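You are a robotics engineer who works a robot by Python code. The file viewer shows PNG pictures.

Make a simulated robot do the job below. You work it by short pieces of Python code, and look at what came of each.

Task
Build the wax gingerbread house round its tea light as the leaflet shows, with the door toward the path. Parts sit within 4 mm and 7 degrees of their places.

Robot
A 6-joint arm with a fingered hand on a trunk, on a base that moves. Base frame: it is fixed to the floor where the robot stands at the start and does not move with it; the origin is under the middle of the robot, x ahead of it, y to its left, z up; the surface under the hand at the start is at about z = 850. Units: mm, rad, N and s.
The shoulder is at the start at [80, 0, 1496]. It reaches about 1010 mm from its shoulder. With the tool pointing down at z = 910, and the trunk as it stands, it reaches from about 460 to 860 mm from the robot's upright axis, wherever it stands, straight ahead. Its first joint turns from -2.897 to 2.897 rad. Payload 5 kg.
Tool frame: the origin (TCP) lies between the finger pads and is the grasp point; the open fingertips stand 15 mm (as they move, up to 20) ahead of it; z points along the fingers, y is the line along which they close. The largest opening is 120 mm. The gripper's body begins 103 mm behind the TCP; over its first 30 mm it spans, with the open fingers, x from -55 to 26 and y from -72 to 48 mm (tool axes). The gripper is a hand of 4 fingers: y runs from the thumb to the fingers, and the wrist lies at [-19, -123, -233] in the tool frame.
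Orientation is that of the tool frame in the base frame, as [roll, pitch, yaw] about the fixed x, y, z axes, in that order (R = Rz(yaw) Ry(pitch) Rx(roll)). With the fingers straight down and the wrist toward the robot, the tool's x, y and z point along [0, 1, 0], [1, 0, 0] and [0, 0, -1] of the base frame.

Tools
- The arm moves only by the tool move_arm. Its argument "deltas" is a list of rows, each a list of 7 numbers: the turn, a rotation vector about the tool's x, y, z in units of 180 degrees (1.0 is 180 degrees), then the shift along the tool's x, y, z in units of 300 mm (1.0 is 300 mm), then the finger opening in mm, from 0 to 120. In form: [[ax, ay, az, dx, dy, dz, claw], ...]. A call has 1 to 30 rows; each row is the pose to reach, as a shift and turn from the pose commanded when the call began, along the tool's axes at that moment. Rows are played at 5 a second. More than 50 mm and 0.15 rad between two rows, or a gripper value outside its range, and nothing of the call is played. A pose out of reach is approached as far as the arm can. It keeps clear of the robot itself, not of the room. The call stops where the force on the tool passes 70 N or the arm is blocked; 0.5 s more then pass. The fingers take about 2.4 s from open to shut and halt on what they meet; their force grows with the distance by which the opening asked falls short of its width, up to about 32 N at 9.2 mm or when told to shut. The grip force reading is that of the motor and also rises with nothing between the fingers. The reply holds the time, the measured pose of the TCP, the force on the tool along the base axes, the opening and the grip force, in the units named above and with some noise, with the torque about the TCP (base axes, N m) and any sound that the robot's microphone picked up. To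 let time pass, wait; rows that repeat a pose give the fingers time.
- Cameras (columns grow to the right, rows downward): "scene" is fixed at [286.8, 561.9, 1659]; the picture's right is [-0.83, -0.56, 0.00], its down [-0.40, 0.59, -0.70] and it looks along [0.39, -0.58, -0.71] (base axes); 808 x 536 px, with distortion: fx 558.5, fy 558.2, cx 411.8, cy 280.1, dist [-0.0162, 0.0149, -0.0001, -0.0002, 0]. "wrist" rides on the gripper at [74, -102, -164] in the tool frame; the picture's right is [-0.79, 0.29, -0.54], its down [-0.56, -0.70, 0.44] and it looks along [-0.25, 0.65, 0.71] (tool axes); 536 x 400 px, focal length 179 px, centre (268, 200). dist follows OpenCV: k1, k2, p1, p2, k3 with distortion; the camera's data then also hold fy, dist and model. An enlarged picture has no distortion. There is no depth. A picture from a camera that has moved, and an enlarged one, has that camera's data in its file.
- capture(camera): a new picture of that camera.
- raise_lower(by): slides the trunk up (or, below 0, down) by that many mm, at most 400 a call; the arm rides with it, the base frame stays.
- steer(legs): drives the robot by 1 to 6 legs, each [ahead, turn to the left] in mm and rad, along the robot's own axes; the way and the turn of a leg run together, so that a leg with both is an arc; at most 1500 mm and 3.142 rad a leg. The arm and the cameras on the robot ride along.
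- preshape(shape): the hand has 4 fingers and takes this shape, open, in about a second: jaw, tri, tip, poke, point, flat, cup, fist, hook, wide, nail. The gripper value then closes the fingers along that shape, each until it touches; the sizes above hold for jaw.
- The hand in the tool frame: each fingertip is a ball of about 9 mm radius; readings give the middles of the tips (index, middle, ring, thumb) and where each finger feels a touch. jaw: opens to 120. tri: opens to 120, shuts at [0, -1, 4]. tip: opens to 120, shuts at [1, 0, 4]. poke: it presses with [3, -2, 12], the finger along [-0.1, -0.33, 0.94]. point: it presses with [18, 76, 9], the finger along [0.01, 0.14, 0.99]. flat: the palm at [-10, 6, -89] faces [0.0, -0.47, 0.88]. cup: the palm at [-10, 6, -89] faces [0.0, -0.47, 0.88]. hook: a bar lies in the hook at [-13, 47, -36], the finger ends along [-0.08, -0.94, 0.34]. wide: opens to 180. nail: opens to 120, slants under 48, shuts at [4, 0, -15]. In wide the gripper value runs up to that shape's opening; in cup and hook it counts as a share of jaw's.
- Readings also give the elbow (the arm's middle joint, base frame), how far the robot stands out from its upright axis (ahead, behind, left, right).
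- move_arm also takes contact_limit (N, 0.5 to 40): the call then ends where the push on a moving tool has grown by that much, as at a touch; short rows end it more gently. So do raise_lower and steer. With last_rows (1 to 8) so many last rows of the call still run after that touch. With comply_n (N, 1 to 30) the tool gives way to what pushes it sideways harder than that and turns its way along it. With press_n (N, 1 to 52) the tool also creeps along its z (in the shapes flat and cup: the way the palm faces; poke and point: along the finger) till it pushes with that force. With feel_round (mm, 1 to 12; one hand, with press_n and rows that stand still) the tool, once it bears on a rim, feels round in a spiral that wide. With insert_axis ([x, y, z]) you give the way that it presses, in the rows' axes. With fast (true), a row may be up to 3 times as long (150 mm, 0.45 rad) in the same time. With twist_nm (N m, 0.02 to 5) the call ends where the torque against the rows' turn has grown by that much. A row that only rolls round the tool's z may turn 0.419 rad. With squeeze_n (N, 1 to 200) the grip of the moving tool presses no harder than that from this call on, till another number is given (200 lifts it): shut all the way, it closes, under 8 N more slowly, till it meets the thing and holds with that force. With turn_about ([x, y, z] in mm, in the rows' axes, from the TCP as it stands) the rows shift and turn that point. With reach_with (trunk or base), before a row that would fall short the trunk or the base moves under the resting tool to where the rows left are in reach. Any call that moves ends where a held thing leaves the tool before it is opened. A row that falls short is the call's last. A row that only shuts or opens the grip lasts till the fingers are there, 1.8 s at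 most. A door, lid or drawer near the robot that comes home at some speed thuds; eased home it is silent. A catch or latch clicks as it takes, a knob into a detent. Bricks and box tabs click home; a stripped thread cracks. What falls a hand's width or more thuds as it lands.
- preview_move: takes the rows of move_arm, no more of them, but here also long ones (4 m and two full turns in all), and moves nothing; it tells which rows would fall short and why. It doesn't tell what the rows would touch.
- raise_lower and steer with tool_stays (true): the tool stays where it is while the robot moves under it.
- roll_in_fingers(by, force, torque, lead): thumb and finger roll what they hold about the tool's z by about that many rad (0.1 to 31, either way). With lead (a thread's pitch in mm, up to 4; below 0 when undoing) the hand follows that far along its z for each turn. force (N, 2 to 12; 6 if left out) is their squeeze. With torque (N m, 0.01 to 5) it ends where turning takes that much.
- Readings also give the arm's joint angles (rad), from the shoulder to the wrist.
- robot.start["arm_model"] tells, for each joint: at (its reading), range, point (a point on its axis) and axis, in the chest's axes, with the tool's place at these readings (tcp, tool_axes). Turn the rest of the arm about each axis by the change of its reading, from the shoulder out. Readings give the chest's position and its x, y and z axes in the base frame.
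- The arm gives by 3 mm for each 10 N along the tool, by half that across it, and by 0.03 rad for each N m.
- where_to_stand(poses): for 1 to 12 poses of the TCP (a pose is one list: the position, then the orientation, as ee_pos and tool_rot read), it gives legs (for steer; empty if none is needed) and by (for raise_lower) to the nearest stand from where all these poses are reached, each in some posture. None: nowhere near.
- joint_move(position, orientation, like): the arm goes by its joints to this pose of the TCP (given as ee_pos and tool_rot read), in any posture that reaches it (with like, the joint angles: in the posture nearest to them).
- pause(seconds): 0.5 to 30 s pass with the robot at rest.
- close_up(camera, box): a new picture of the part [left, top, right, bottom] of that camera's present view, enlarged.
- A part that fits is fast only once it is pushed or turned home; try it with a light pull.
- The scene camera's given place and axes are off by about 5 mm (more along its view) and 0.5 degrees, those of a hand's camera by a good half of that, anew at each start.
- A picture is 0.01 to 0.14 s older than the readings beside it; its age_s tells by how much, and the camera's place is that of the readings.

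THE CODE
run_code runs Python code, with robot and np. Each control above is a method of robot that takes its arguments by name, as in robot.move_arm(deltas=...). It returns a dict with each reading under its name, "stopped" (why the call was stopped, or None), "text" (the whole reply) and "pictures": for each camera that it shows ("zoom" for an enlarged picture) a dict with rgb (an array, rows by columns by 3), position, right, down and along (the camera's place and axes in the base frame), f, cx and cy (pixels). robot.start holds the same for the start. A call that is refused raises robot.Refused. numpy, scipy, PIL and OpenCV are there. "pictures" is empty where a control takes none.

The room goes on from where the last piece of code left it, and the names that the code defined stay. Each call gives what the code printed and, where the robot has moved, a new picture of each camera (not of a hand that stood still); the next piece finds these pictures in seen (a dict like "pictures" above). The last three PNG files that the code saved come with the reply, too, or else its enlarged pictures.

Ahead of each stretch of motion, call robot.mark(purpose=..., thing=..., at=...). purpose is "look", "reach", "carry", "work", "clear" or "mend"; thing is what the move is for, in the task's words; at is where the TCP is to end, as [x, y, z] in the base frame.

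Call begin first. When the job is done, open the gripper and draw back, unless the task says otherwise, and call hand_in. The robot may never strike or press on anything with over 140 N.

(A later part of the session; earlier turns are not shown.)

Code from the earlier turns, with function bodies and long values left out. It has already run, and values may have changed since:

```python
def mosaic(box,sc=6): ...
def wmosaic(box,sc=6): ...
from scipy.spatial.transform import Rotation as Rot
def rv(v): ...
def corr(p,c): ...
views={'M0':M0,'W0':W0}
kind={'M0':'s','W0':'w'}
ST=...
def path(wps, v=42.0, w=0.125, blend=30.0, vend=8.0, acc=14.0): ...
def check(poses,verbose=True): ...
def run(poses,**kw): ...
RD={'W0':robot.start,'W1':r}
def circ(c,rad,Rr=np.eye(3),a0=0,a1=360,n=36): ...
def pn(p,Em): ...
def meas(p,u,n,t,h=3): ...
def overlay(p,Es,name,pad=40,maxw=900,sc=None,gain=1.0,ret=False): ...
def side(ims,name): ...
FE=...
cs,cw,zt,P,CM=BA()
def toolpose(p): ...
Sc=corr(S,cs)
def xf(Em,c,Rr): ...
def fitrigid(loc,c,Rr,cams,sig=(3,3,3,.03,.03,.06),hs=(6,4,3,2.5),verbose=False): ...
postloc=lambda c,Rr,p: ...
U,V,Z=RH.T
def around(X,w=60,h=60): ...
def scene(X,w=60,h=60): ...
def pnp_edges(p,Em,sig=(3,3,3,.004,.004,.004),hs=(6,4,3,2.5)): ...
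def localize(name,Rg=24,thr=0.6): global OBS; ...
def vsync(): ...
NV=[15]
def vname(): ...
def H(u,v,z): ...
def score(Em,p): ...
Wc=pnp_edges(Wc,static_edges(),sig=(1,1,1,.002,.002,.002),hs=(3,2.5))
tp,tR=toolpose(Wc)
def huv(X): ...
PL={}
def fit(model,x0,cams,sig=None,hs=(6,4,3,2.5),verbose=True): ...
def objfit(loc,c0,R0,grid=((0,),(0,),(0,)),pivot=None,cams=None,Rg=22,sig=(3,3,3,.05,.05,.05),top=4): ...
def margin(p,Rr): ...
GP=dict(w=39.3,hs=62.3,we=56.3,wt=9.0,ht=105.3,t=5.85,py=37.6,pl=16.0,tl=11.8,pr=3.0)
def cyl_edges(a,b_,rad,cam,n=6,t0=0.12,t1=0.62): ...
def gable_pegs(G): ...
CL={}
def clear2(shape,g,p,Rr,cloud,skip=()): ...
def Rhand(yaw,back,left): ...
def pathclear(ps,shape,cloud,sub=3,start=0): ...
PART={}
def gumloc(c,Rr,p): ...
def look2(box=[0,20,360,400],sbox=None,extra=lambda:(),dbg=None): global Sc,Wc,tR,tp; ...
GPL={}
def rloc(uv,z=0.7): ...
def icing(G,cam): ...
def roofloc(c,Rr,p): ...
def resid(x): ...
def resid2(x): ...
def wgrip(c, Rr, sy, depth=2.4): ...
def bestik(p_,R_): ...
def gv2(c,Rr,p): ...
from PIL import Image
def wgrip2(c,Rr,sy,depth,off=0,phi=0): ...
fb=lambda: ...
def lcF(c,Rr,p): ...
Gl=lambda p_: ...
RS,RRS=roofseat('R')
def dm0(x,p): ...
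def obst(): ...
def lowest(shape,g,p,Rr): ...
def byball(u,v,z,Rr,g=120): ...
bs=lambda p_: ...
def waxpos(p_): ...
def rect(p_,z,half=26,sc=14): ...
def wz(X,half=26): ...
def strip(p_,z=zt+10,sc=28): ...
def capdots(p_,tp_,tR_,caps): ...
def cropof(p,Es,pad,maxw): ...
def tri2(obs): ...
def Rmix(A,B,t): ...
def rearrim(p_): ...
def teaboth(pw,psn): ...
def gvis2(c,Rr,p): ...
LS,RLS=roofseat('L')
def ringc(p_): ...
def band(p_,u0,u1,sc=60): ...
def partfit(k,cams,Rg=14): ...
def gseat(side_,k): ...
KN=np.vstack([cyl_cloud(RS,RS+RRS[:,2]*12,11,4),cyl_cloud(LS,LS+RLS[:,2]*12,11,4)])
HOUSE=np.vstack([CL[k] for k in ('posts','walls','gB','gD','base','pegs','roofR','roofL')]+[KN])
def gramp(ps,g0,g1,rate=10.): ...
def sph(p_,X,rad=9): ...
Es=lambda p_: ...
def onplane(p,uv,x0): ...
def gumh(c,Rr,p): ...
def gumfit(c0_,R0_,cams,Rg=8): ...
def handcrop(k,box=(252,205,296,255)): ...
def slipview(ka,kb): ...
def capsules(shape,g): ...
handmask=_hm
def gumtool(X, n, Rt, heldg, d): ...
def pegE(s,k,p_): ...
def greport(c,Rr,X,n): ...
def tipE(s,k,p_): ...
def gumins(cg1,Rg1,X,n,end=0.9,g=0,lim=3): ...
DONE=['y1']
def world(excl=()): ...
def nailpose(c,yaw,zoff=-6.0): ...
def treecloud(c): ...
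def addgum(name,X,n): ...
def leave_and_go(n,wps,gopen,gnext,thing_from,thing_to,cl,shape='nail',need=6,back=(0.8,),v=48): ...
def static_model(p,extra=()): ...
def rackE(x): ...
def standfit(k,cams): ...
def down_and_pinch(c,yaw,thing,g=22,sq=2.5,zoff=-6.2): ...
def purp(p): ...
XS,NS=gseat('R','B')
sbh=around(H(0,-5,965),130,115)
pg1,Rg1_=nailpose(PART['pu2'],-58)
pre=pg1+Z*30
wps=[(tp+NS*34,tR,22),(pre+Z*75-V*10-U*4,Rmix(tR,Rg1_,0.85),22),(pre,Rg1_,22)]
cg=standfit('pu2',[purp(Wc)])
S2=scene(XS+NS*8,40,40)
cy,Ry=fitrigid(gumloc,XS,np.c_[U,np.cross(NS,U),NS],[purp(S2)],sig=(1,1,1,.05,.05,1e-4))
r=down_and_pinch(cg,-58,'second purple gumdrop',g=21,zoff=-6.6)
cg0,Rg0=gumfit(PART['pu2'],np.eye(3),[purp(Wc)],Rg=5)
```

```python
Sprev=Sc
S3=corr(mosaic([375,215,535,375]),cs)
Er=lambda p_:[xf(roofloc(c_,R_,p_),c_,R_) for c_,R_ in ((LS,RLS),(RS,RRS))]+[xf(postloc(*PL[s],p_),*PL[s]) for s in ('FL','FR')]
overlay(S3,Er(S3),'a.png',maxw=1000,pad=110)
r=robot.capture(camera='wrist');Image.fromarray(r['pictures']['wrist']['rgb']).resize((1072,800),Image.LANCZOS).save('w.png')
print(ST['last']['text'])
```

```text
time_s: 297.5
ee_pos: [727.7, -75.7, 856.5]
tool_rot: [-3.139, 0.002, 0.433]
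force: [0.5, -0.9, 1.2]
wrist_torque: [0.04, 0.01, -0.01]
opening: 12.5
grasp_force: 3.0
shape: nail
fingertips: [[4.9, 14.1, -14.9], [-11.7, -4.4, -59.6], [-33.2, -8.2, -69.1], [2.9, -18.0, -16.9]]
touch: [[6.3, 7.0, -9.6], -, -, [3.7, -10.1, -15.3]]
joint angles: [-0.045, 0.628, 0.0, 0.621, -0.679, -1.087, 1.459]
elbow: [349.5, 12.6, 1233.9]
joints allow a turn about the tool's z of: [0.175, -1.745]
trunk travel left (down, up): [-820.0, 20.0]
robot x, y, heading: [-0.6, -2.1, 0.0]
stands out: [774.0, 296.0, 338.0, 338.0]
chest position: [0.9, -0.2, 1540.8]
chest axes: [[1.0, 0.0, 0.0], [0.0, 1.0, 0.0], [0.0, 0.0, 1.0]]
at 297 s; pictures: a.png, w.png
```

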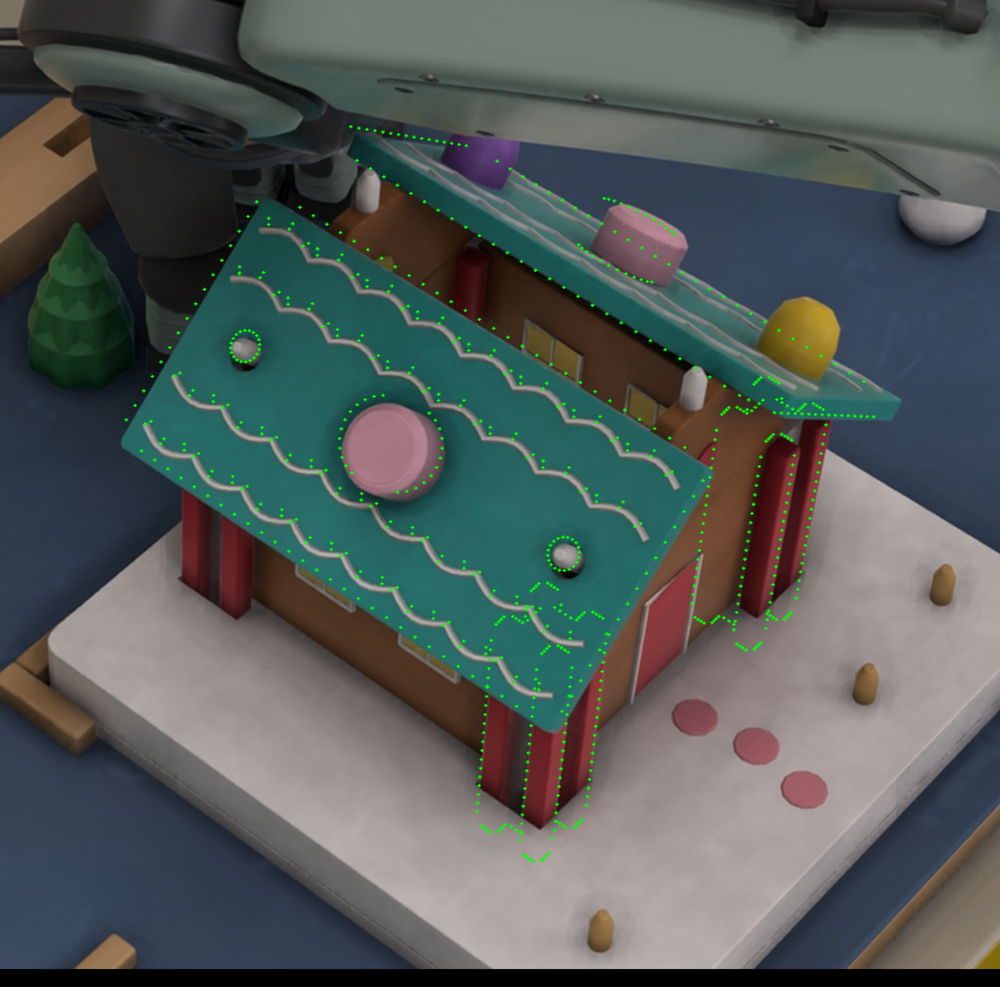

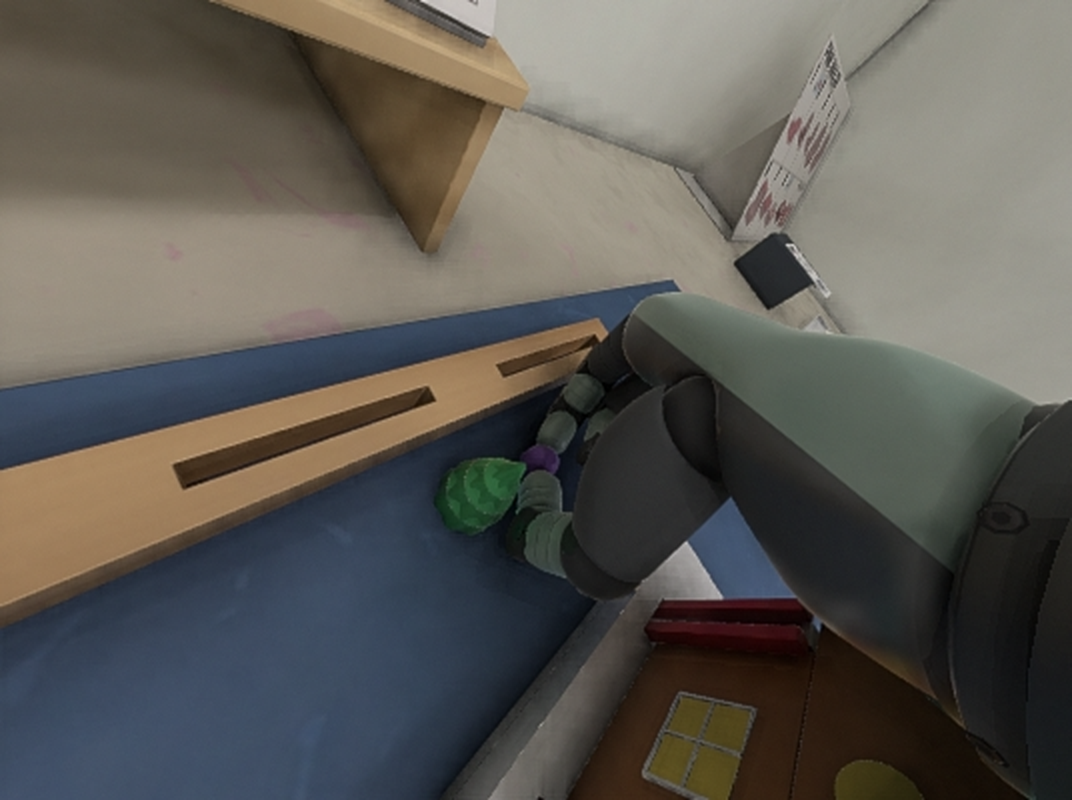

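```python
_caps3=capsules
def capsules(shape,g):
    C=_caps3(shape,g);A=np.array
    return C[:-1]+[(A([-33,-52,-140.]),A([-33,20,-112.]),26),(A([-30,-55,-140.]),A([-19,-123,-233.]),31)]+C[-1:]
print('now',clear2('nail',14,tp,tR,HOUSE),'30 up',clear2('nail',14,tp+Z*28,tR,HOUSE))
heldg=(np.array([4.0,-1.0,-6.0]),np.diag([1.,-1,-1]))
XS,NS=gseat('L','B');XS=XS-U*1.0
for y in (-40,40):
    p_,R_=gumtool(XS,NS,Rhand(y,0,40),heldg,0);print(y,clear2('nail',24,p_,R_,world()[world()[:,2]>975]),clear2('nail',24,p_,R_,KN),margin(p_,R_),margin(p_+NS*40,R_))
pp,Rp=gumtool(XS,NS,Rhand(-40,0,40),heldg,16.5)
vsync()
wps=[(tp+Z*22+U*2,tR,0),(tp+Z*70+U*6+V*8,Rmix(tR,Rp,0.1),0),(H(112,28,990),Rmix(tR,Rp,0.6),0),(pp+NS*24+U*10,Rmix(tR,Rp,0.97),0),(pp,Rp,0)]
ps=path(wps,v=46,w=0.14,blend=20,vend=9,acc=17);w,q=check(ps)
hc=pathclear([(a,b_,14) for a,b_,g in ps],'nail',world());print(hc)
if w<0.5 and min(hc[2:])>7:
    robot.mark(purpose='carry',thing='second purple gumdrop',at=XS.tolist())
    r=run(ps);print(r['fingertips'])
```

```text
now (-9.5, 17) 30 up (9.4, 17)
-40 (0.8, 0) (9.3, 7) e0 m0.43 j5 elb1.03 e0 m0.37 j5 elb1.08
40 (0.7, 4) (11.9, 7) e0 m0.59 j5 elb1.46 e0 m0.51 j5 elb1.50
rows 10 ikerr 0.00 maxdq 0.12 margin 0.39 [-0.46  0.44  0.    1.05 -1.19 -1.6   1.11]
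[-7.0, 8.0, 16.7, 25.8, 22.8, 27.7, 25.7, 24.9, 17.6, 11.2]
t 299.9 pos [644.4, 25.5, 977.0] err [-3.3 -2.9 -3.4] [-0.18 -0.26  0.19] F [0.2, -0.4, -0.2] T [-0.01, -0.02, -0.03] open 11.2 gf 3.0 
   | touch: [[4.9, 6.7, -13.6], -, -, [3.9, -9.1, -15.3]]
   | joints allow a turn about the tool's z of: [0.524, -2.793]
[[5.5, 14.6, -14.3], [-11.2, -3.5, -62.4], [-32.6, -6.9, -70.9], [2.9, -18.0, -16.9]]
at 300 s; pictures: scene, wrist
```

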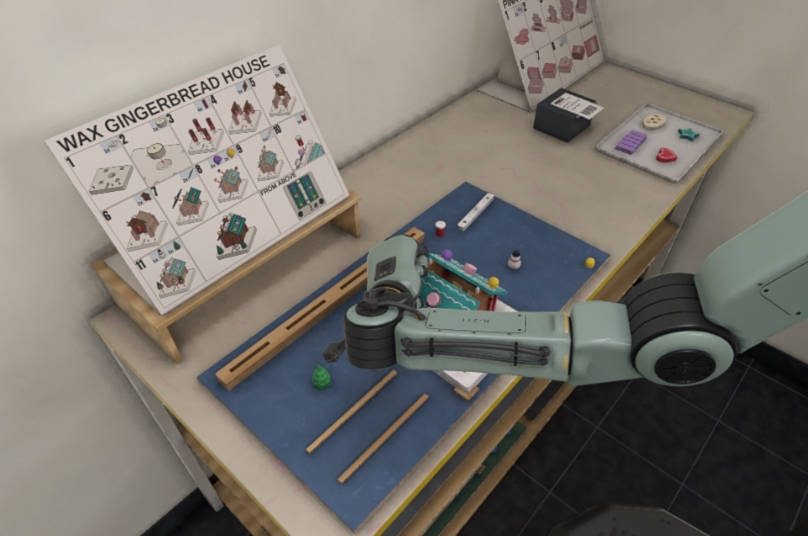

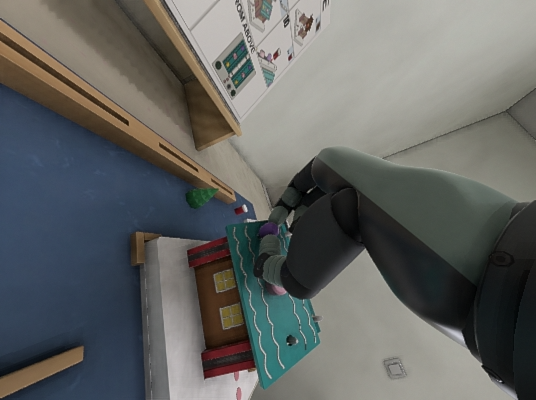

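```python
look2([20,100,340,400],sbh,dbg='dbg.png')
def lcR(c,Rr,p):
    Em=roofloc(c,Rr,p);X=Em[:,:3]@Rr.T+c
    hid=handmask(p,X,'nail',14,3) if p is Wc else np.zeros(len(X),bool)
    return Em[~hid]
cL,RL_=objfit(lcR,LS,RLS,cams=[Wc],Rg=16);print('roof L',RLS.T@(cL-LS),np.degrees(Rot.from_matrix(RLS.T@RL_).as_rotvec()))
cg1,Rg1=gumfit(tp+tR@heldg[0],tR@heldg[1],[purp(Wc)],Rg=4);greport(cg1,Rg1,XS,NS);greport(tp+tR@heldg[0],tR@heldg[1],XS,NS)
hole=lambda s:circ(cL+RL_[:,0]*50.15*s,3.95,RL_,n=24)
im1=overlay(Wc,[xf(gumh(cg1,Rg1,Wc),cg1,Rg1),hole(1)]+[f('L','B',Wc) for f in (pegE,tipE)],'a.png',maxw=560,pad=60,ret=True)
im2=overlay(Wc,[hole(-1)]+[f('L','D',Wc) for f in (pegE,tipE)],'a.png',maxw=400,pad=40,ret=True)
im3=overlay(Sc,[xf(roofloc(RS,RRS,Sc),RS,RRS)]+[cyl_edges(GPL[k][0]+GPL[k][1]@[0,0,105],GPL[k][0]+GPL[k][1]@[0,0,117],2.85,Sc['position'],t0=0,t1=0.7) for k in 'BD'],'a.png',maxw=750,pad=50,ret=True)
side([im1,im2,im3],'a.png')
```

```text
fit [-0.5  -1.11 -1.07  0.    0.    0.  ] sd [0.11 0.07 0.11 0.   0.   0.  ] inl 0.80
W98 feat ['dot2', 'dot3'] 305 tool [ 46.85  40.93 977.  ] - ee [ 2.19 -1.42 -0.  ]
fit [-0.  0.  0. -0. -0. -0.] sd [0.05 0.11 0.05 0.   0.   0.  ] inl 0.86
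roof L [-1.48  1.08  0.52] [-0.22 -0.73  0.36]
fit [-0.13  0.89  0.14  0.01  0.   -0.  ] sd [0.22 1.47 0.49 0.03 0.02 0.  ] inl 0.51
in tool [ 4.95 -1.94 -7.12] axis in tool [ 0.01  0.03 -1.  ]
foot offset (u,across,normal) [-0.68  0.11 12.18] axis [ 1.3 -0.7]
foot offset (u,across,normal) [-0.56 -1.22 11.07] axis [-0.5  0.1]
at 300 s; pictures: dbg.png, a.png
```

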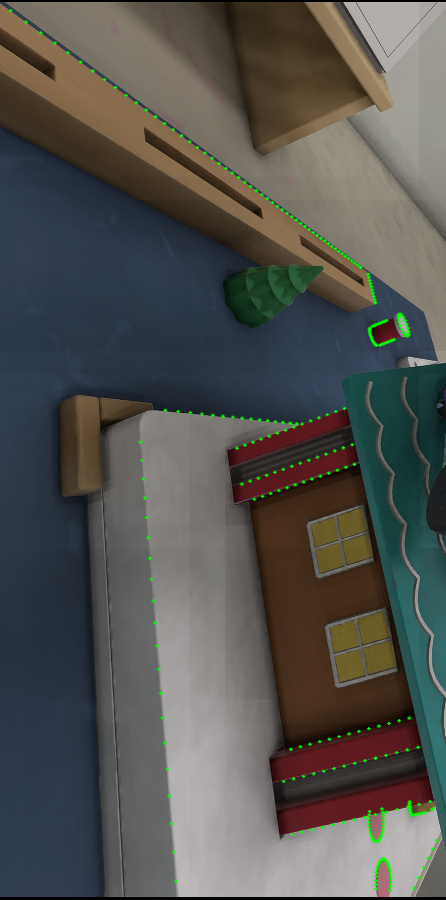

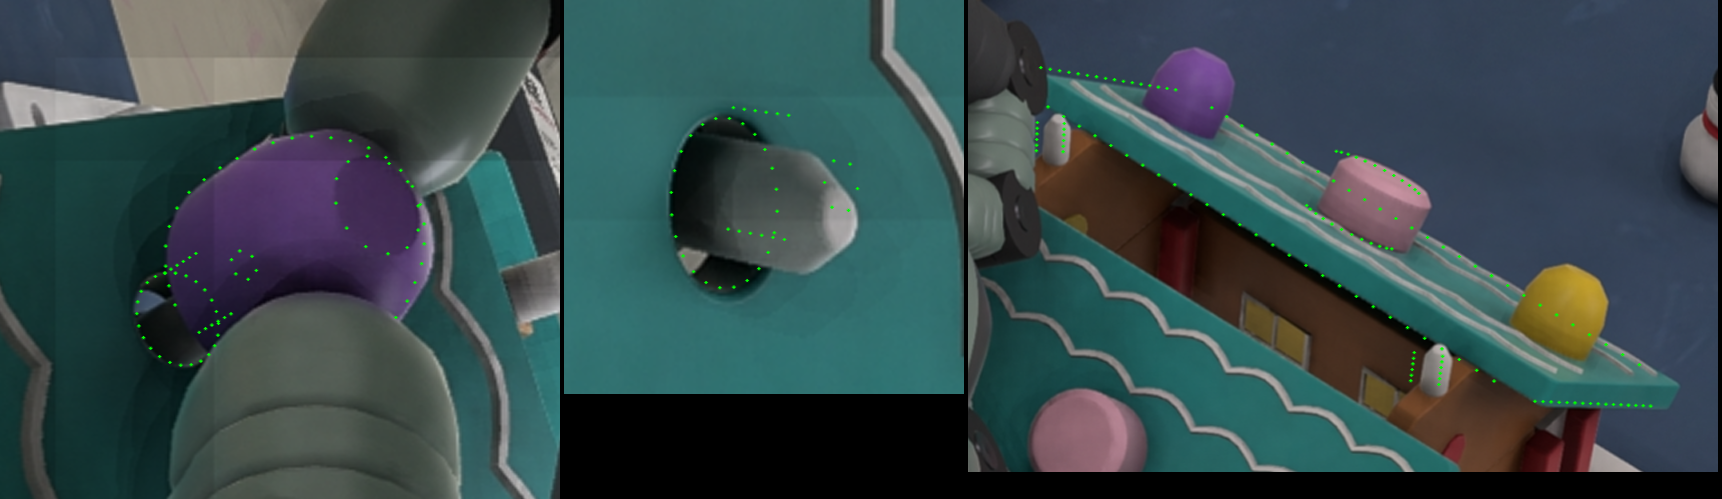

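```python
def pegs_edges(c,Rr,p,keys):
    cam=Rr.T@(p['position']-c);G_=gable_pegs(GP)
    return np.vstack([cyl_edges(G_[k][0],G_[k][0]+G_[k][1]*G_[k][2],2.85,cam,t0=0.1 if k=='T' else 0.42,t1=0.62) for k in keys])
def leanfit(k,obs):
    c_,R_=GPL[k]
    def md(x,p,i):
        Rr=rv(x[0]*V)@R_;return xf(pegs_edges(c_,Rr,p,obs[i][1]),c_,Rr)
    best=max((sum(score(md([a],p,i),p) for i,(p,_) in enumerate(obs)),a) for a in np.radians(np.arange(-2.4,2.4,0.1)))[1]
    x=fit(md,[best],[p for p,_ in obs],[.02],hs=(3,2),verbose=False);print(k,'lean change deg',np.degrees(x));GPL[k]=(c_,rv(x[0]*V)@R_)
leanfit('D',[(Sc,'T'),(Wc,'L')]);leanfit('B',[(Sc,'T')])
XS,NS=gseat('L','B');print(huv(XS),huv(cL+RL_[:,0]*50.15))
cg1=tp+tR@[4.45,-1.2,-6.0];Rg1=tR@heldg[1];greport(cg1,Rg1,XS,NS)
robot.mark(purpose='carry',thing='second purple gumdrop',at=XS.tolist())
hg=(tR.T@(cg1-tp),tR.T@Rg1);p2,R1=gumtool(XS,NS,tR,hg,0.7);vsync()
r=run([(p2+NS*d,R1,0) for d in (9.6,6.5,2.8,0)],contact_limit=3);heldg=hg
look2([20,100,340,400],sbh)
cg1,Rg1=gumfit(tp+tR@heldg[0],tR@heldg[1],[purp(Wc)],Rg=4);greport(cg1,Rg1,XS,NS);greport(tp+tR@heldg[0],tR@heldg[1],XS,NS)
slipview('W98',list(views)[-1])
```

```text
D lean change deg [-1.12]
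B lean change deg [-0.95]
[ 48.84  41.46 969.94] [ 48.73  43.28 969.94]
foot offset (u,across,normal) [-0.09 -0.76 11.08] axis [-0.5  0.1]
t 301.0 pos [643.5, 17.6, 968.9] err [-2.4 -0.4  0.3] [-0.02  0.53 -0.23] F [-0.2, -0.3, -0.8] T [0.03, -0.02, 0.0] open 11.2 gf 2.6 
   | touch: [[5.1, 7.2, -13.4], -, -, [4.3, -9.2, -14.3]]
   | joints allow a turn about the tool's z of: [0.349, -2.793]
fit [ 1.59 -3.99 -1.37 -0.01 -0.   -0.02] sd [0.15 0.11 0.16 0.   0.   0.  ] inl 0.43
W99 feat ['rh1'] 314 tool [ 42.35  38.51 972.97] - ee [-1.68  4.66  4.07]
fit [-0.04  0.37  0.1  -0.    0.    0.  ] sd [0.21 1.35 0.44 0.03 0.02 0.  ] inl 0.54
in tool [ 4.69 -1.52 -6.6 ] axis in tool [-0.    0.02 -1.  ]
foot offset (u,across,normal) [-4.68  0.36  7.03] axis [ 0.9 -1. ]
foot offset (u,across,normal) [-4.58 -0.02  6.44] axis [ 0.2 -0.2]
at 301 s; pictures: scene, wrist, a.png
```

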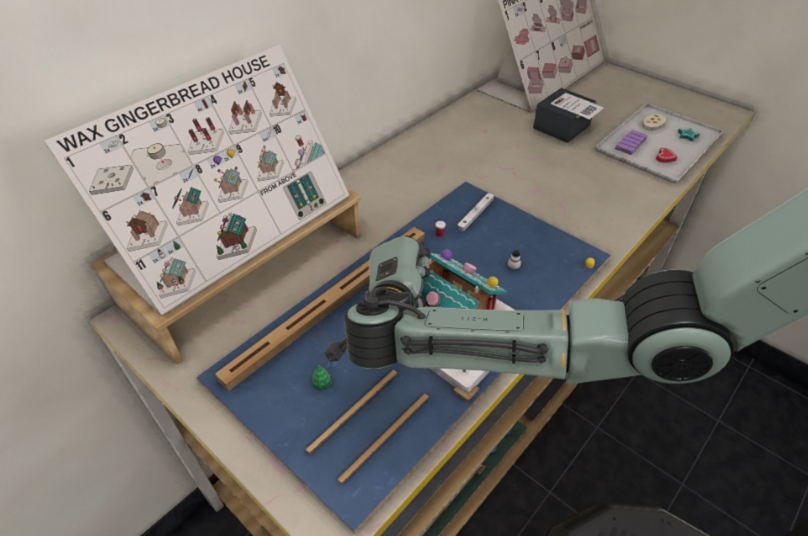

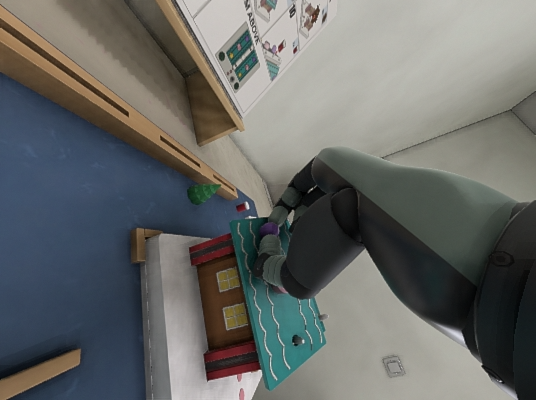

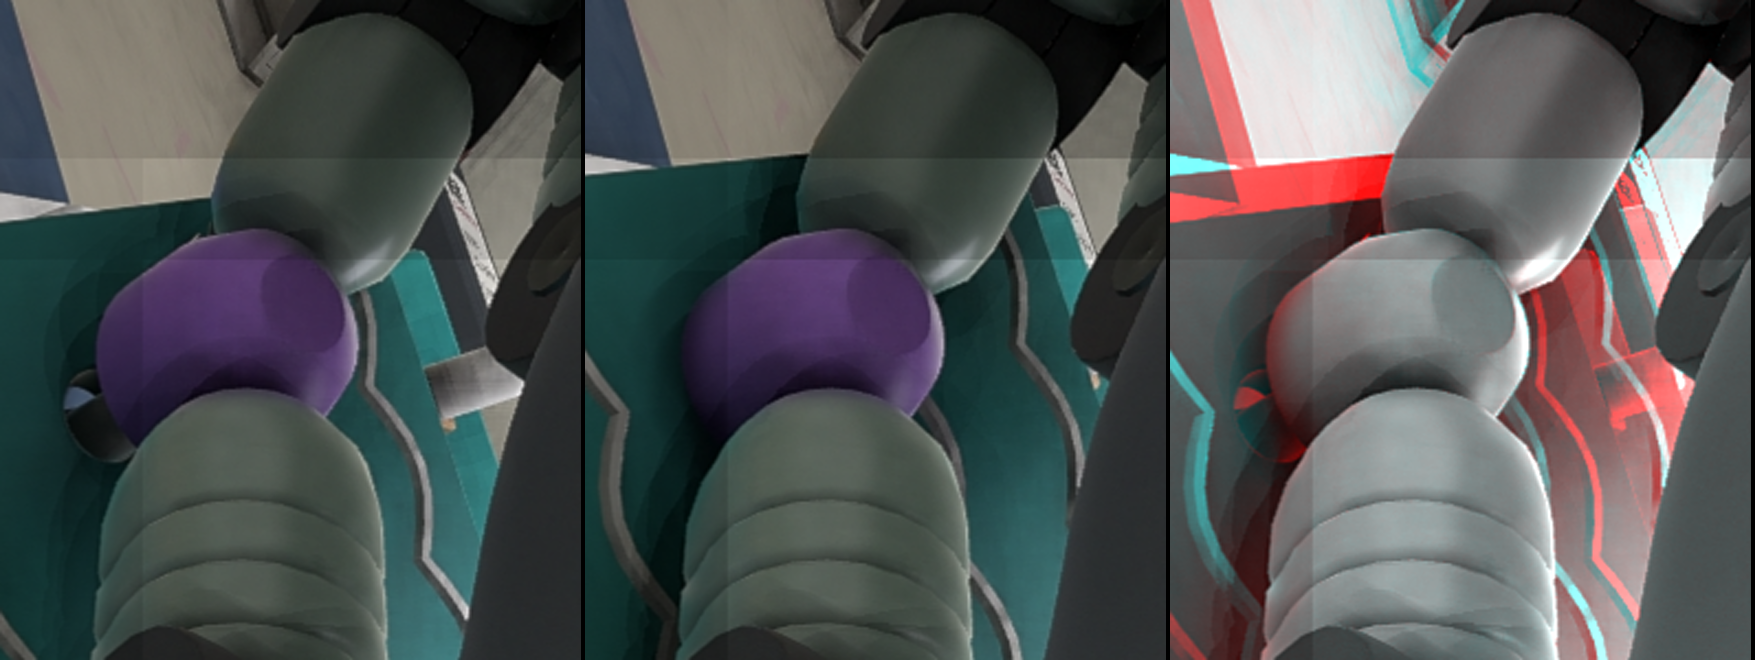

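```python
FE.pop('rh1',None);FE.pop('rh2',None)
def look3(box,sbox=None,extra=lambda:(),dbg=None,more=None,guess=None):
    # camera fit from several starts; guess = expected tool position
    global Wc,Sc,tp,tR
    name=vname();views[name]=wmosaic(box);kind[name]='w';RD[name]=ST['last'];p0=corr(views[name],cw);t0_,_=toolpose(p0)
    starts=[]
    for g_ in ([guess] if guess is not None else [])+[t0_+np.array([1.5,-0.5,1.3])]:
        q_=dict(p0);q_['position']=p0['position']+(g_-t0_);starts.append(q_)
    pl,got=localize(name)
    if len(got)>=2: starts.append(pl)
    res=[]
    for q_ in starts:
        tp,tR=toolpose(q_);Em=static_model(q_,extra())
        if more: Em=np.vstack([Em,more(q_)])
        for hs in ((14,9,6,4,3,2.5),(6,4,3,2.5)):
            import io,contextlib
            with contextlib.redirect_stdout(io.StringIO()): f_=pnp_edges(q_,Em,sig=(2,2,2,.003,.003,.003),hs=hs)
            res.append((f_,Em))
    Em=res[0][1];Wc=max(res,key=lambda t:score(Em,t[0]))[0];tp,tR=toolpose(Wc)
    u,n,t=pn(Wc,Em);m,ok=meas(Wc,u,n,t,2.5)
    CM[name]=Wc;print(name,len(Em),'inl %.2f'%((np.abs(m)<1)&ok).mean(),'tool',huv(tp),'- ee',tp-ST['last']['ee_pos'],'- cmd',tp-ST['p'])
    if sbox: Sc=corr(mosaic(sbox),cs)
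    if dbg: overlay(Wc,[Em],dbg,maxw=900,pad=20)
    for k in [k for k in views if k[0]=='W' and 46<=int(k[1:])<NV[0]-16]: views.pop(k);CM.pop(k,None)
look3([20,100,340,400],sbh,guess=ST['p'].copy())
cL2,RL2=objfit(lcR,cL,RL_,cams=[Wc],Rg=16);print('roof L',RLS.T@(cL2-cL))
greport(tp+tR@heldg[0],tR@heldg[1],XS,NS);print('height over roof',(tp+tR@heldg[0]-cL2)@RL2[:,2])
```

```text
W100 300 inl 0.80 tool [ 46.91  34.05 968.72] - ee [ 2.27 -0.35 -0.18] - cmd [-0.09 -0.8   0.16]
fit [ 0. -0. -0.  0.  0. -0.] sd [0.05 0.11 0.04 0.   0.   0.  ] inl 0.86
roof L [ 0.96 -0.36 -0.99]
foot offset (u,across,normal) [ 0.05 -0.7   0.29] axis [0.3 0.1]
height over roof 0.27437597566639765
at 301 s; pictures: 2774_zoom.png, 2775_zoom.png, 2776_zoom.png
```

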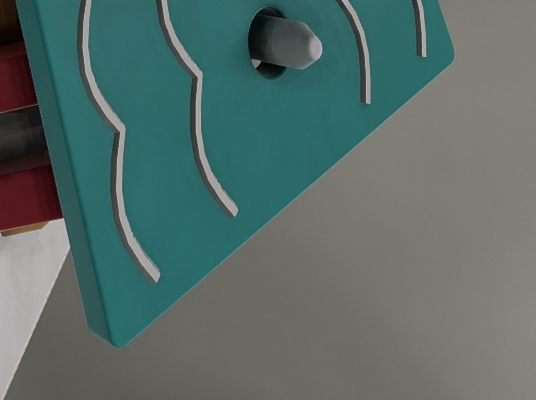

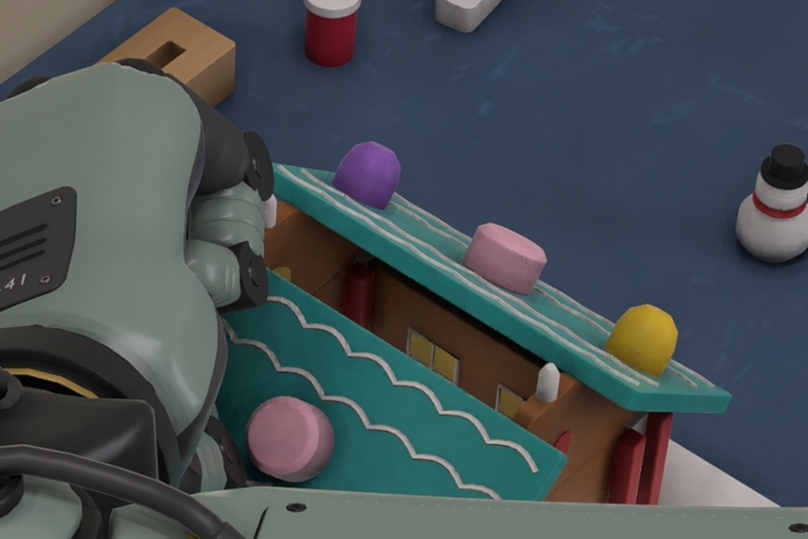

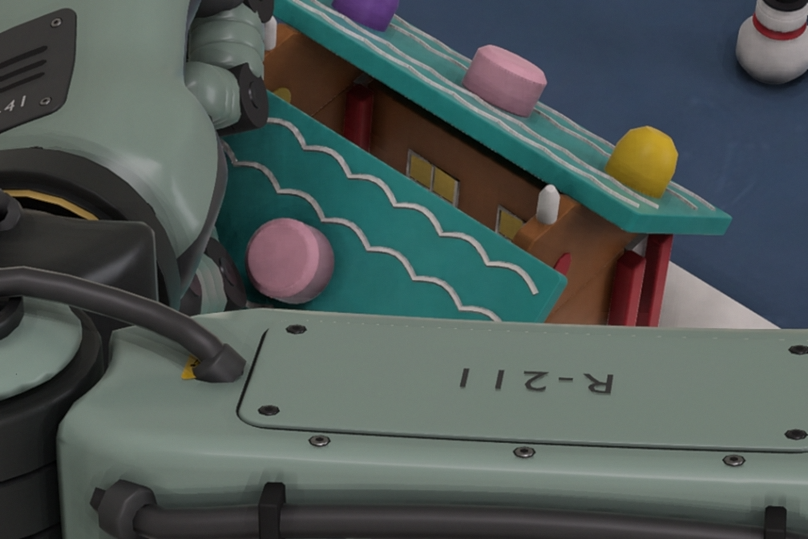

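```python
def leave_and_go(n,wps,gopen,gnext,thing_from,thing_to,cl,shape='nail',need=6,v=48,skip=2):
    vsync();sav=dict(ST);p0=tp.copy();R0_=tR.copy();ST['g']=gopen
    ps=path(wps,v=v,w=0.145,blend=22,vend=12,acc=18);w,q=check(ps)
    ps=[(a,b_,gopen if i<3 else gnext) for i,(a,b_,g) in enumerate(ps)];hc=pathclear(ps,shape,cl);print(hc);ST.update(sav)
    if not(w<0.5 and min(hc[skip:])>need): print('NOT RUN');return None
    robot.mark(purpose='clear',thing=thing_from,at=(p0+n*25).tolist())
    r=run([(p0,R0_,gopen)],squeeze_n=200)
    robot.mark(purpose='reach',thing=thing_to,at=ps[-1][0].tolist())
    r=run(ps);print(r['fingertips']);return r
pg1,Rg1_=nailpose(PART['y2'],-25);pre=pg1+Z*28
wps=[(tp+NS*34,tR,22),(H(10,8,1022),Rmix(tR,Rg1_,0.4),22),(H(-50,-110,1000),Rmix(tR,Rg1_,0.8),22),(pre+Z*42+V*14+U*6,Rg1_,22),(pre,Rg1_,22)]
r=leave_and_go(NS,wps,22,22,'second purple gumdrop','second yellow gumdrop',world())
addgum('gLB',XS,NS)
```

```text
rows 14 ikerr 0.00 maxdq 0.28 margin 0.38 [ 0.82 -0.05  0.    1.71  0.18 -1.03 -0.29]
[7.1, 18.3, 20.9, 25.3, 17.0, 21.7, 32.0, 60.6, 80.7, 78.7, 68.7, 44.6, 24.2, 14.3]
t 302.2 pos [643.5, 17.8, 968.7] err [-2.3  0.5 -0. ] [ 0.08  0.22 -0.06] F [-0.6, -0.6, -0.1] T [-0.01, 0.01, 0.01] open 23.2 gf 0.0 
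   | mean force: [-0.08, 0.45, 0.46]
   | touch: [[8.4, 16.0, -4.5], -, -, -]
   | joints allow a turn about the tool's z of: [0.349, -2.793]
t 305.6 pos [438.1, -308.5, 885.0] err [-1.9  1.9 -0.4] [ 0.19 -0.02 -0.24] F [0.5, 0.4, -0.3] T [-0.01, -0.01, 0.01] open 22.4 gf 0.1 
   | joints allow a turn about the tool's z of: [2.967, -2.793]
[[3.8, 21.4, -14.0], [-12.2, -3.7, -56.1], [-33.3, -8.1, -66.3], [1.6, -21.1, -16.1]]
at 306 s; pictures: scene, wrist
```

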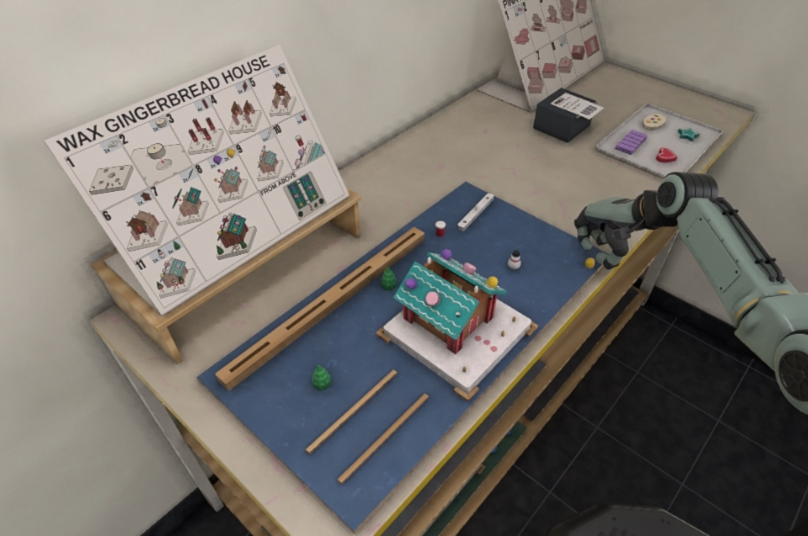

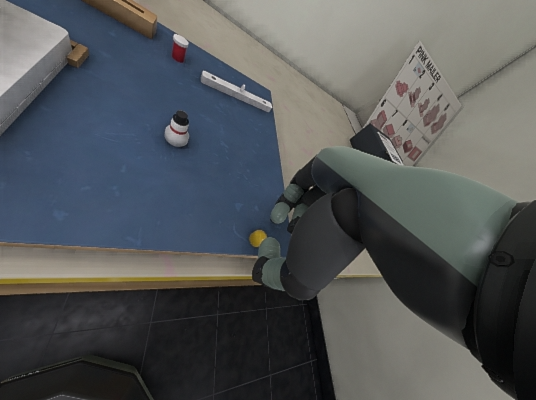

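```python
look3([0,0,330,400],around(PART['y2']+Z*20,70,70),dbg='dbg.png')
cg=standfit('y2',[Wc])
S2=corr(mosaic(sbh),cs)
cy,Ry=fitrigid(gumloc,XS,np.c_[U,np.cross(NS,U),NS],[purp(S2)],sig=(1,1,.5,.05,.05,1e-4));greport(cy,Ry,XS,NS)
leanfit('D',[(S2,'TL')]);leanfit('B',[(S2,'T')])
for k in 'BD': print(k,[huv(GPL[k][0]+GPL[k][1]@(a+d*l)) for a,d,l in gable_pegs(GP).values()])
side([overlay(p_,[xf(gumh(cg,np.eye(3),p_),cg,np.eye(3))],'a.png',maxw=420,pad=150,ret=True) for p_ in (Wc,Sc)]+[overlay(S2,[xf(gumloc(cy,Ry,S2),cy,Ry)]+[xf(pegs_edges(*GPL[k],S2,ks),*GPL[k]) for k,ks in (('B','T'),('D','TL'))],'a.png',maxw=760,pad=110,ret=True)],'a.png')
```

```text
W101 161 inl 0.67 tool [-117.37 -315.71  885.14] - ee [-0.   -0.12  0.14] - cmd [-1.89  1.78 -0.26]
fit [-0.42  0.02  0.01 -0.    0.   -0.  ] sd [0.09 0.12 0.15 0.   0.   0.  ] inl 0.56
y2 [-0.42  0.02  0.01] in tool [ 2.48  1.18 21.74]
foot offset (u,across,normal) [1.32 0.29 0.46] axis [1.7 0.7]
D lean change deg [1.21]
B lean change deg [0.96]
B [array([  49.91,   -0.43, 1002.32]), array([ 50.18,  48.14, 977.79]), array([ 49.82, -49.23, 978.25])]
D [array([ -50.07,    0.01, 1002.58]), array([-49.95,  48.63, 978.18]), array([-50.24, -48.74, 978.41])]
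at 306 s; pictures: dbg.png, a.png
```

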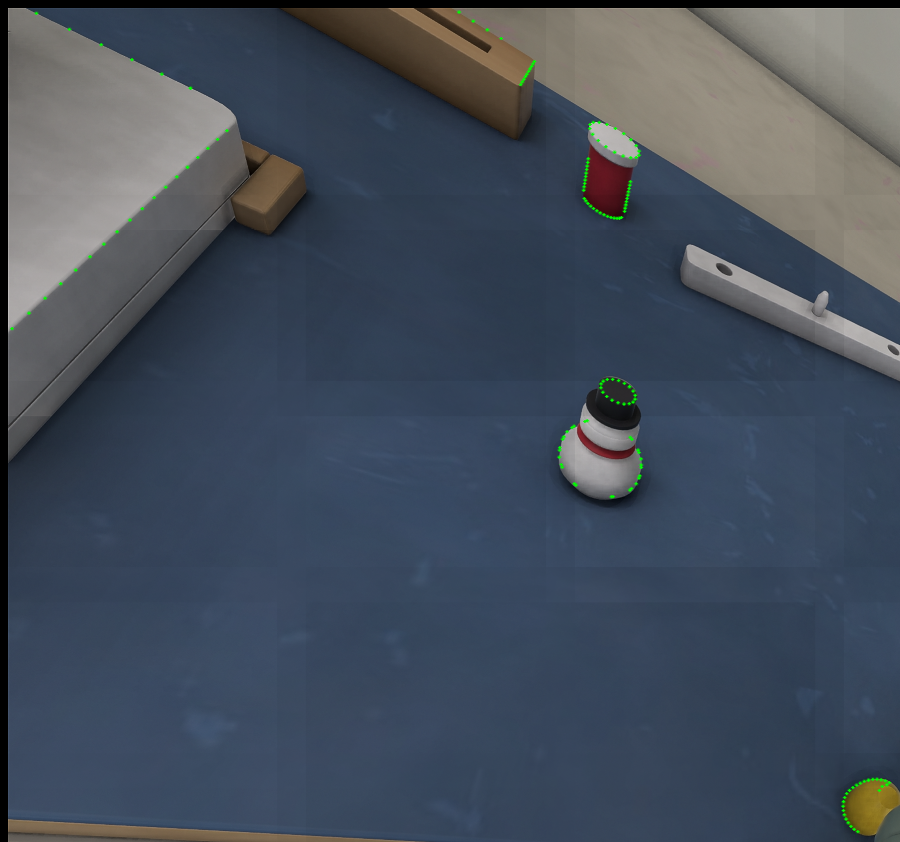

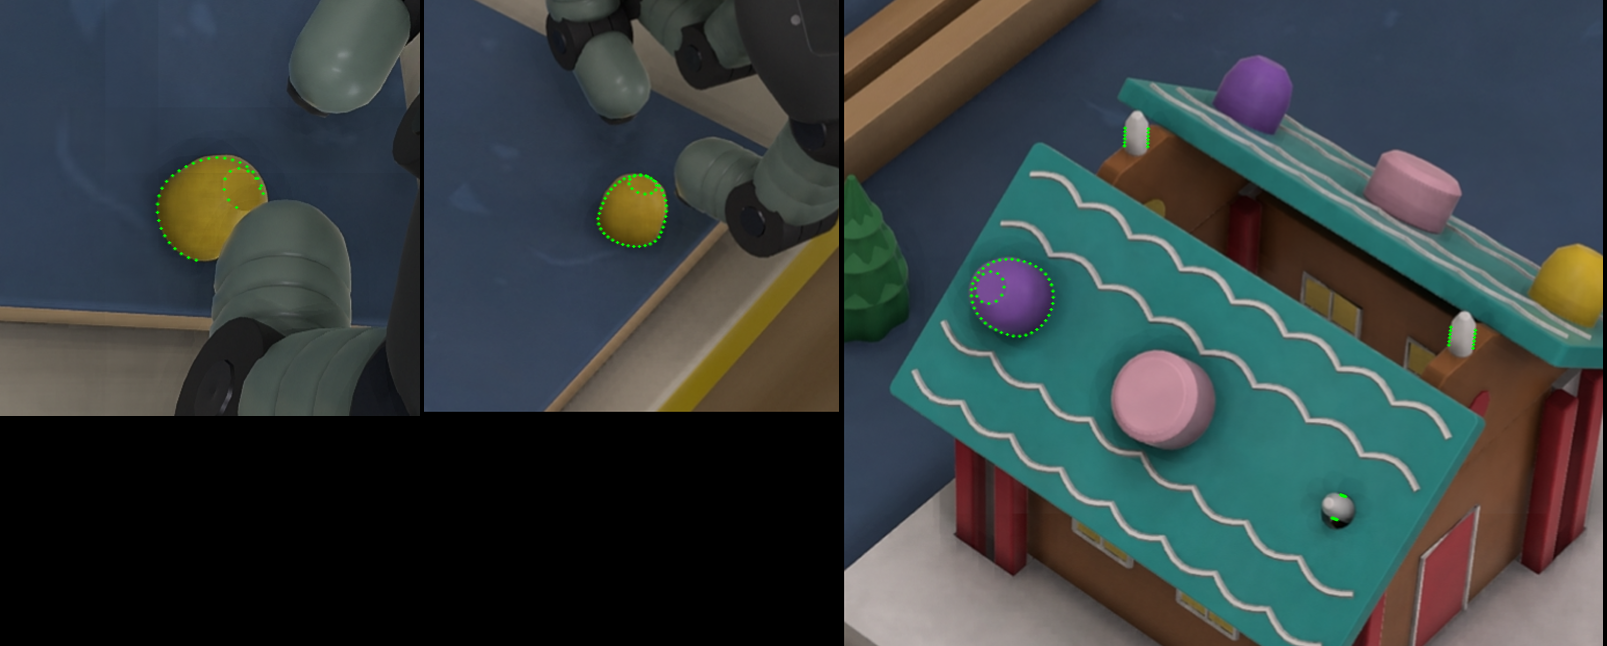

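```python
PART['y2']=cg
r=down_and_pinch(cg,-25,'second yellow gumdrop',g=22,zoff=-6.3);print(r['fingertips']);DONE.append('y2')
look3([0,0,330,400],around(PART['y2']+Z*12,70,70),guess=ST['p'].copy())
cg0,Rg0=gumfit(PART['y2'],np.eye(3),[Wc,Sc],Rg=5);print(cg0-PART['y2'])
heldg=(np.array([3.9,-1.3,-6.0]),np.diag([1.,-1,-1]))
XS,NS=gseat('L','D')
for y in (-40,40):
    p_,R_=gumtool(XS,NS,Rhand(y,0,40),heldg,0);print(y,clear2('nail',24,p_,R_,KN),clear2('nail',24,p_,R_,CL['gD'][CL['gD'][:,2]>985]),margin(p_,R_),margin(p_+NS*45,R_))
side([overlay(p_,[xf(gumh(cg0,Rg0,p_),cg0,Rg0)],'a.png',maxw=520,pad=120,ret=True) for p_ in (Wc,Sc)],'a.png')
```

```text
t 307.8 pos [440.3, -309.1, 857.9] err [0.7 1.3 0.8] [-0.01  0.52  0.22] F [0.3, -0.5, -0.4] T [-0.01, 0.02, 0.01] open 12.0 gf 2.5 
   | touch: [[5.8, 5.7, -14.6], -, -, [4.6, -9.9, -14.1]]
   | joints allow a turn about the tool's z of: [2.967, -2.793]
[[5.0, 14.0, -14.6], [-10.6, -3.1, -58.9], [-32.9, -7.4, -69.4], [2.7, -19.3, -16.6]]
W102 109 inl 0.72 tool [-116.29 -317.08  857.28] - ee [-1.31 -1.01 -0.62] - cmd [-0.58  0.27  0.17]
fit [ 0.23 -0.93 -0.48 -0.03 -0.   -0.  ] sd [0.2  0.37 0.46 0.02 0.01 0.  ] inl 0.56
in tool [ 3.    1.4  -5.22] axis in tool [ 0.04 -0.13 -0.99]
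[ 1.3  -1.26 -0.92]
-40 (10.9, 3) (17.6, 0) e0 m0.28 j5 elb1.37 e0 m0.21 j5 elb1.42
40 (8.9, 3) (16.6, 4) e0 m0.48 j5 elb1.78 e0 m0.38 j5 elb1.82
at 308 s; pictures: scene, wrist, a.png
```

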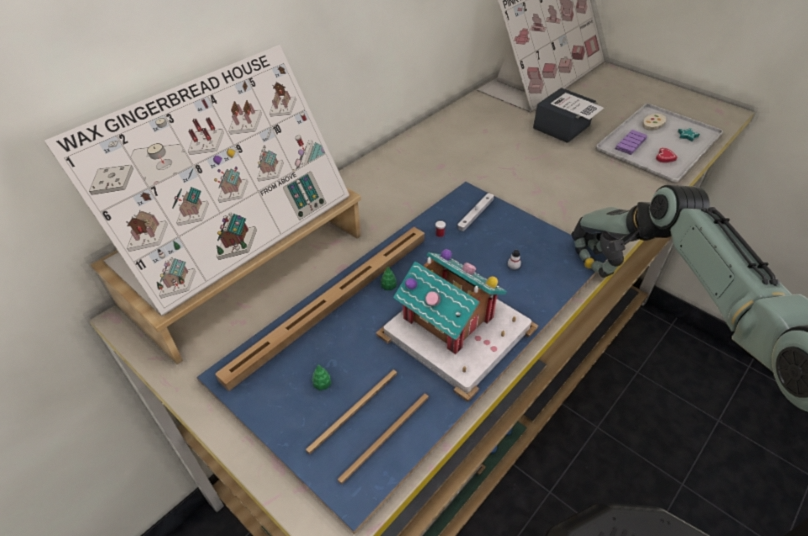

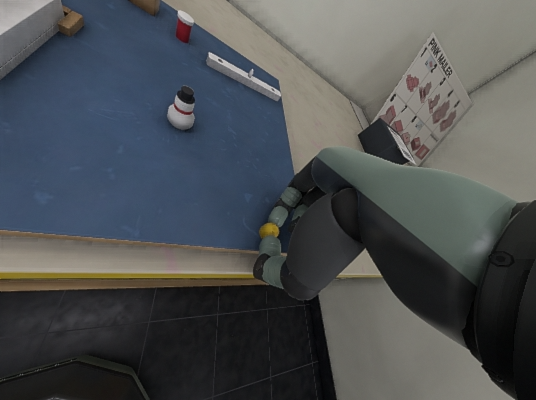

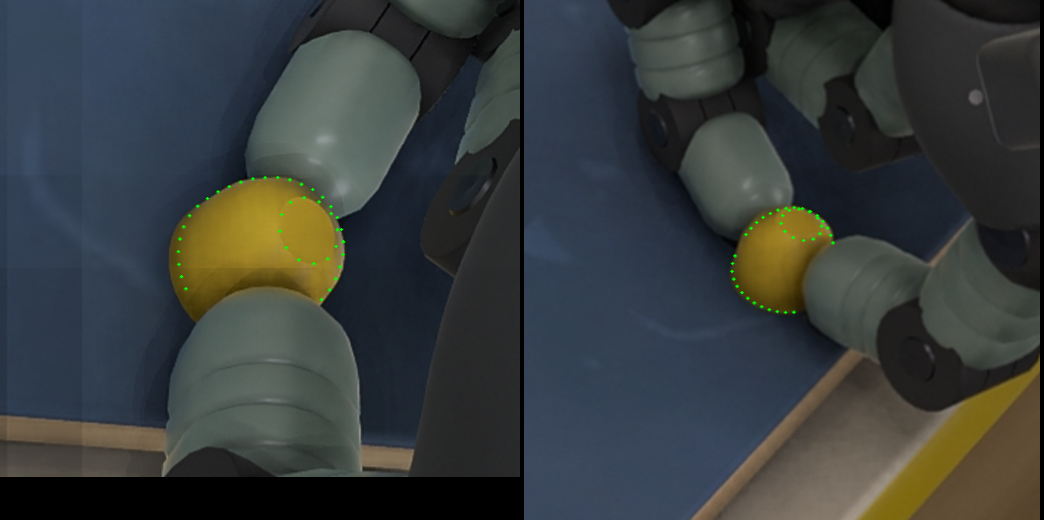

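```python
A=handcrop(list(views)[-1]).astype(float);m=(A[...,0]-A[...,2])>45;print(np.nonzero(m)[1].mean(),np.nonzero(m)[0].mean())
pp,Rp=gumtool(XS,NS,Rhand(-38,0,40),heldg,17.5)
vsync()
wps=[(tp+Z*45+V*10,tR,0),(H(-112,-90,985),Rmix(tR,Rp,0.4),0),(H(-90,20,1018),Rmix(tR,Rp,0.8),0),(pp+NS*24-U*4,Rp,0),(pp,Rp,0)]
ps=path(wps,v=48,w=0.14,blend=24,vend=11,acc=18);w,q=check(ps)
hc=pathclear([(a,b_,14) for a,b_,g in ps],'nail',world());print(hc)
if w<0.5 and min(hc)>7:
    robot.mark(purpose='carry',thing='second yellow gumdrop',at=XS.tolist())
    r=run(ps);print(r['fingertips'])
```

```text
102.4259588519177 152.3026416052832
rows 13 ikerr 0.00 maxdq 0.20 margin 0.23 [-0.57  0.2   0.    1.41 -1.19 -1.74  1.01]
[118.2, 111.6, 89.5, 81.6, 83.8, 72.3, 44.9, 31.3, 25.2, 25.7, 31.4, 21.8, 11.9]
t 311.1 pos [549.7, 42.4, 978.9] err [-0.2  0.3 -2.7] [0.05 0.03 0.12] F [-0.9, -1.0, 0.2] T [0.02, 0.05, 0.03] open 10.9 gf 2.4 
   | touch: [[6.7, 5.7, -14.3], -, -, [3.8, -10.0, -13.9]]
   | joints allow a turn about the tool's z of: [0.524, -2.443]
[[4.8, 12.6, -13.9], [-10.9, -4.5, -61.3], [-33.2, -7.3, -71.7], [1.7, -19.6, -15.9]]
at 311 s; pictures: scene, wrist
```

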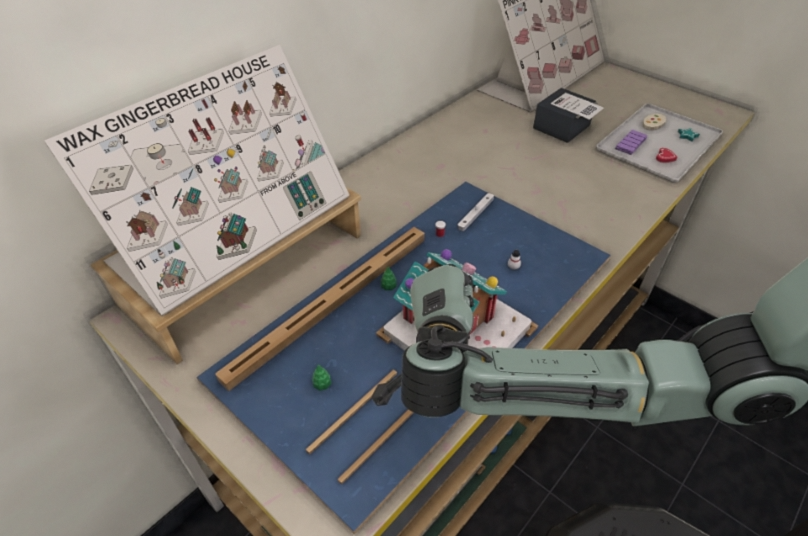

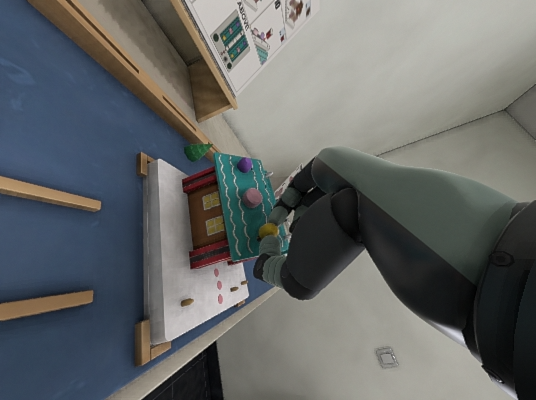

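```python
look3([20,60,340,400],sbh,dbg='dbg.png',guess=ST['p'].copy())
cL,RL_=objfit(lcR,LS+RLS[:,1]*0.9,RLS,cams=[Wc],Rg=16);print('roof L',RLS.T@(cL-LS),np.degrees(Rot.from_matrix(RLS.T@RL_).as_rotvec()))
def gumfit1(p_,z0=-5.8):
    c=tp+tR@[4.0,-1.3,z0];Rr=tR@np.diag([1.,-1,-1])
    def md(x,p,i): return xf(E0,tp+tR@x[:3],rv(tR@[x[3],x[4],0])@Rr)
    E0=gumh(c,Rr,p_);x=fit(md,[4.0,-1.3,z0,0,0],[p_],[1.5,0.5,1.0,.05,.05],hs=(7,5,3,2.5));print('in tool',x[:3],np.degrees(x[3:]))
    return tp+tR@x[:3],rv(tR@[x[3],x[4],0])@Rr
cg1,Rg1=gumfit1(Wc);greport(cg1,Rg1,XS,NS);print('vs hole',RL_.T@(cg1-(cL-RL_[:,0]*50.15)))
im1=overlay(Wc,[xf(gumh(cg1,Rg1,Wc),cg1,Rg1),hole(-1)]+[f('L','D',Wc) for f in (pegE,tipE)],'a.png',maxw=620,pad=60,ret=True)
im3=overlay(Sc,[xf(gumloc(cg1,Rg1,Sc),cg1,Rg1)]+[xf(pegs_edges(*GPL[k],Sc,ks),*GPL[k]) for k,ks in (('B','T'),('D','TL'))],'a.png',maxw=750,pad=90,ret=True)
side([im1,im3],'a.png')
```

```text
W103 455 inl 0.84 tool [-49.87  46.91 979.65] - ee [ 1.73 -0.02  0.75] - cmd [ 1.55  0.31 -1.95]
fit [ 0. -0. -0. -0.  0.  0.] sd [0.09 0.27 0.09 0.   0.   0.  ] inl 0.65
roof L [0.26 0.81 0.11] [-0.1  -0.25 -0.22]
fit [ 4.67 -1.4  -5.69 -0.04 -0.  ] sd [0.23 0.37 0.6  0.02 0.01] inl 0.63
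in tool [ 4.67 -1.4  -5.69] [-2.16 -0.26]
foot offset (u,across,normal) [ 1.88  2.31 16.02] axis [-1.7  1.5]
vs hole [ 1.67  1.29 16.13]
at 311 s; pictures: dbg.png, a.png
```

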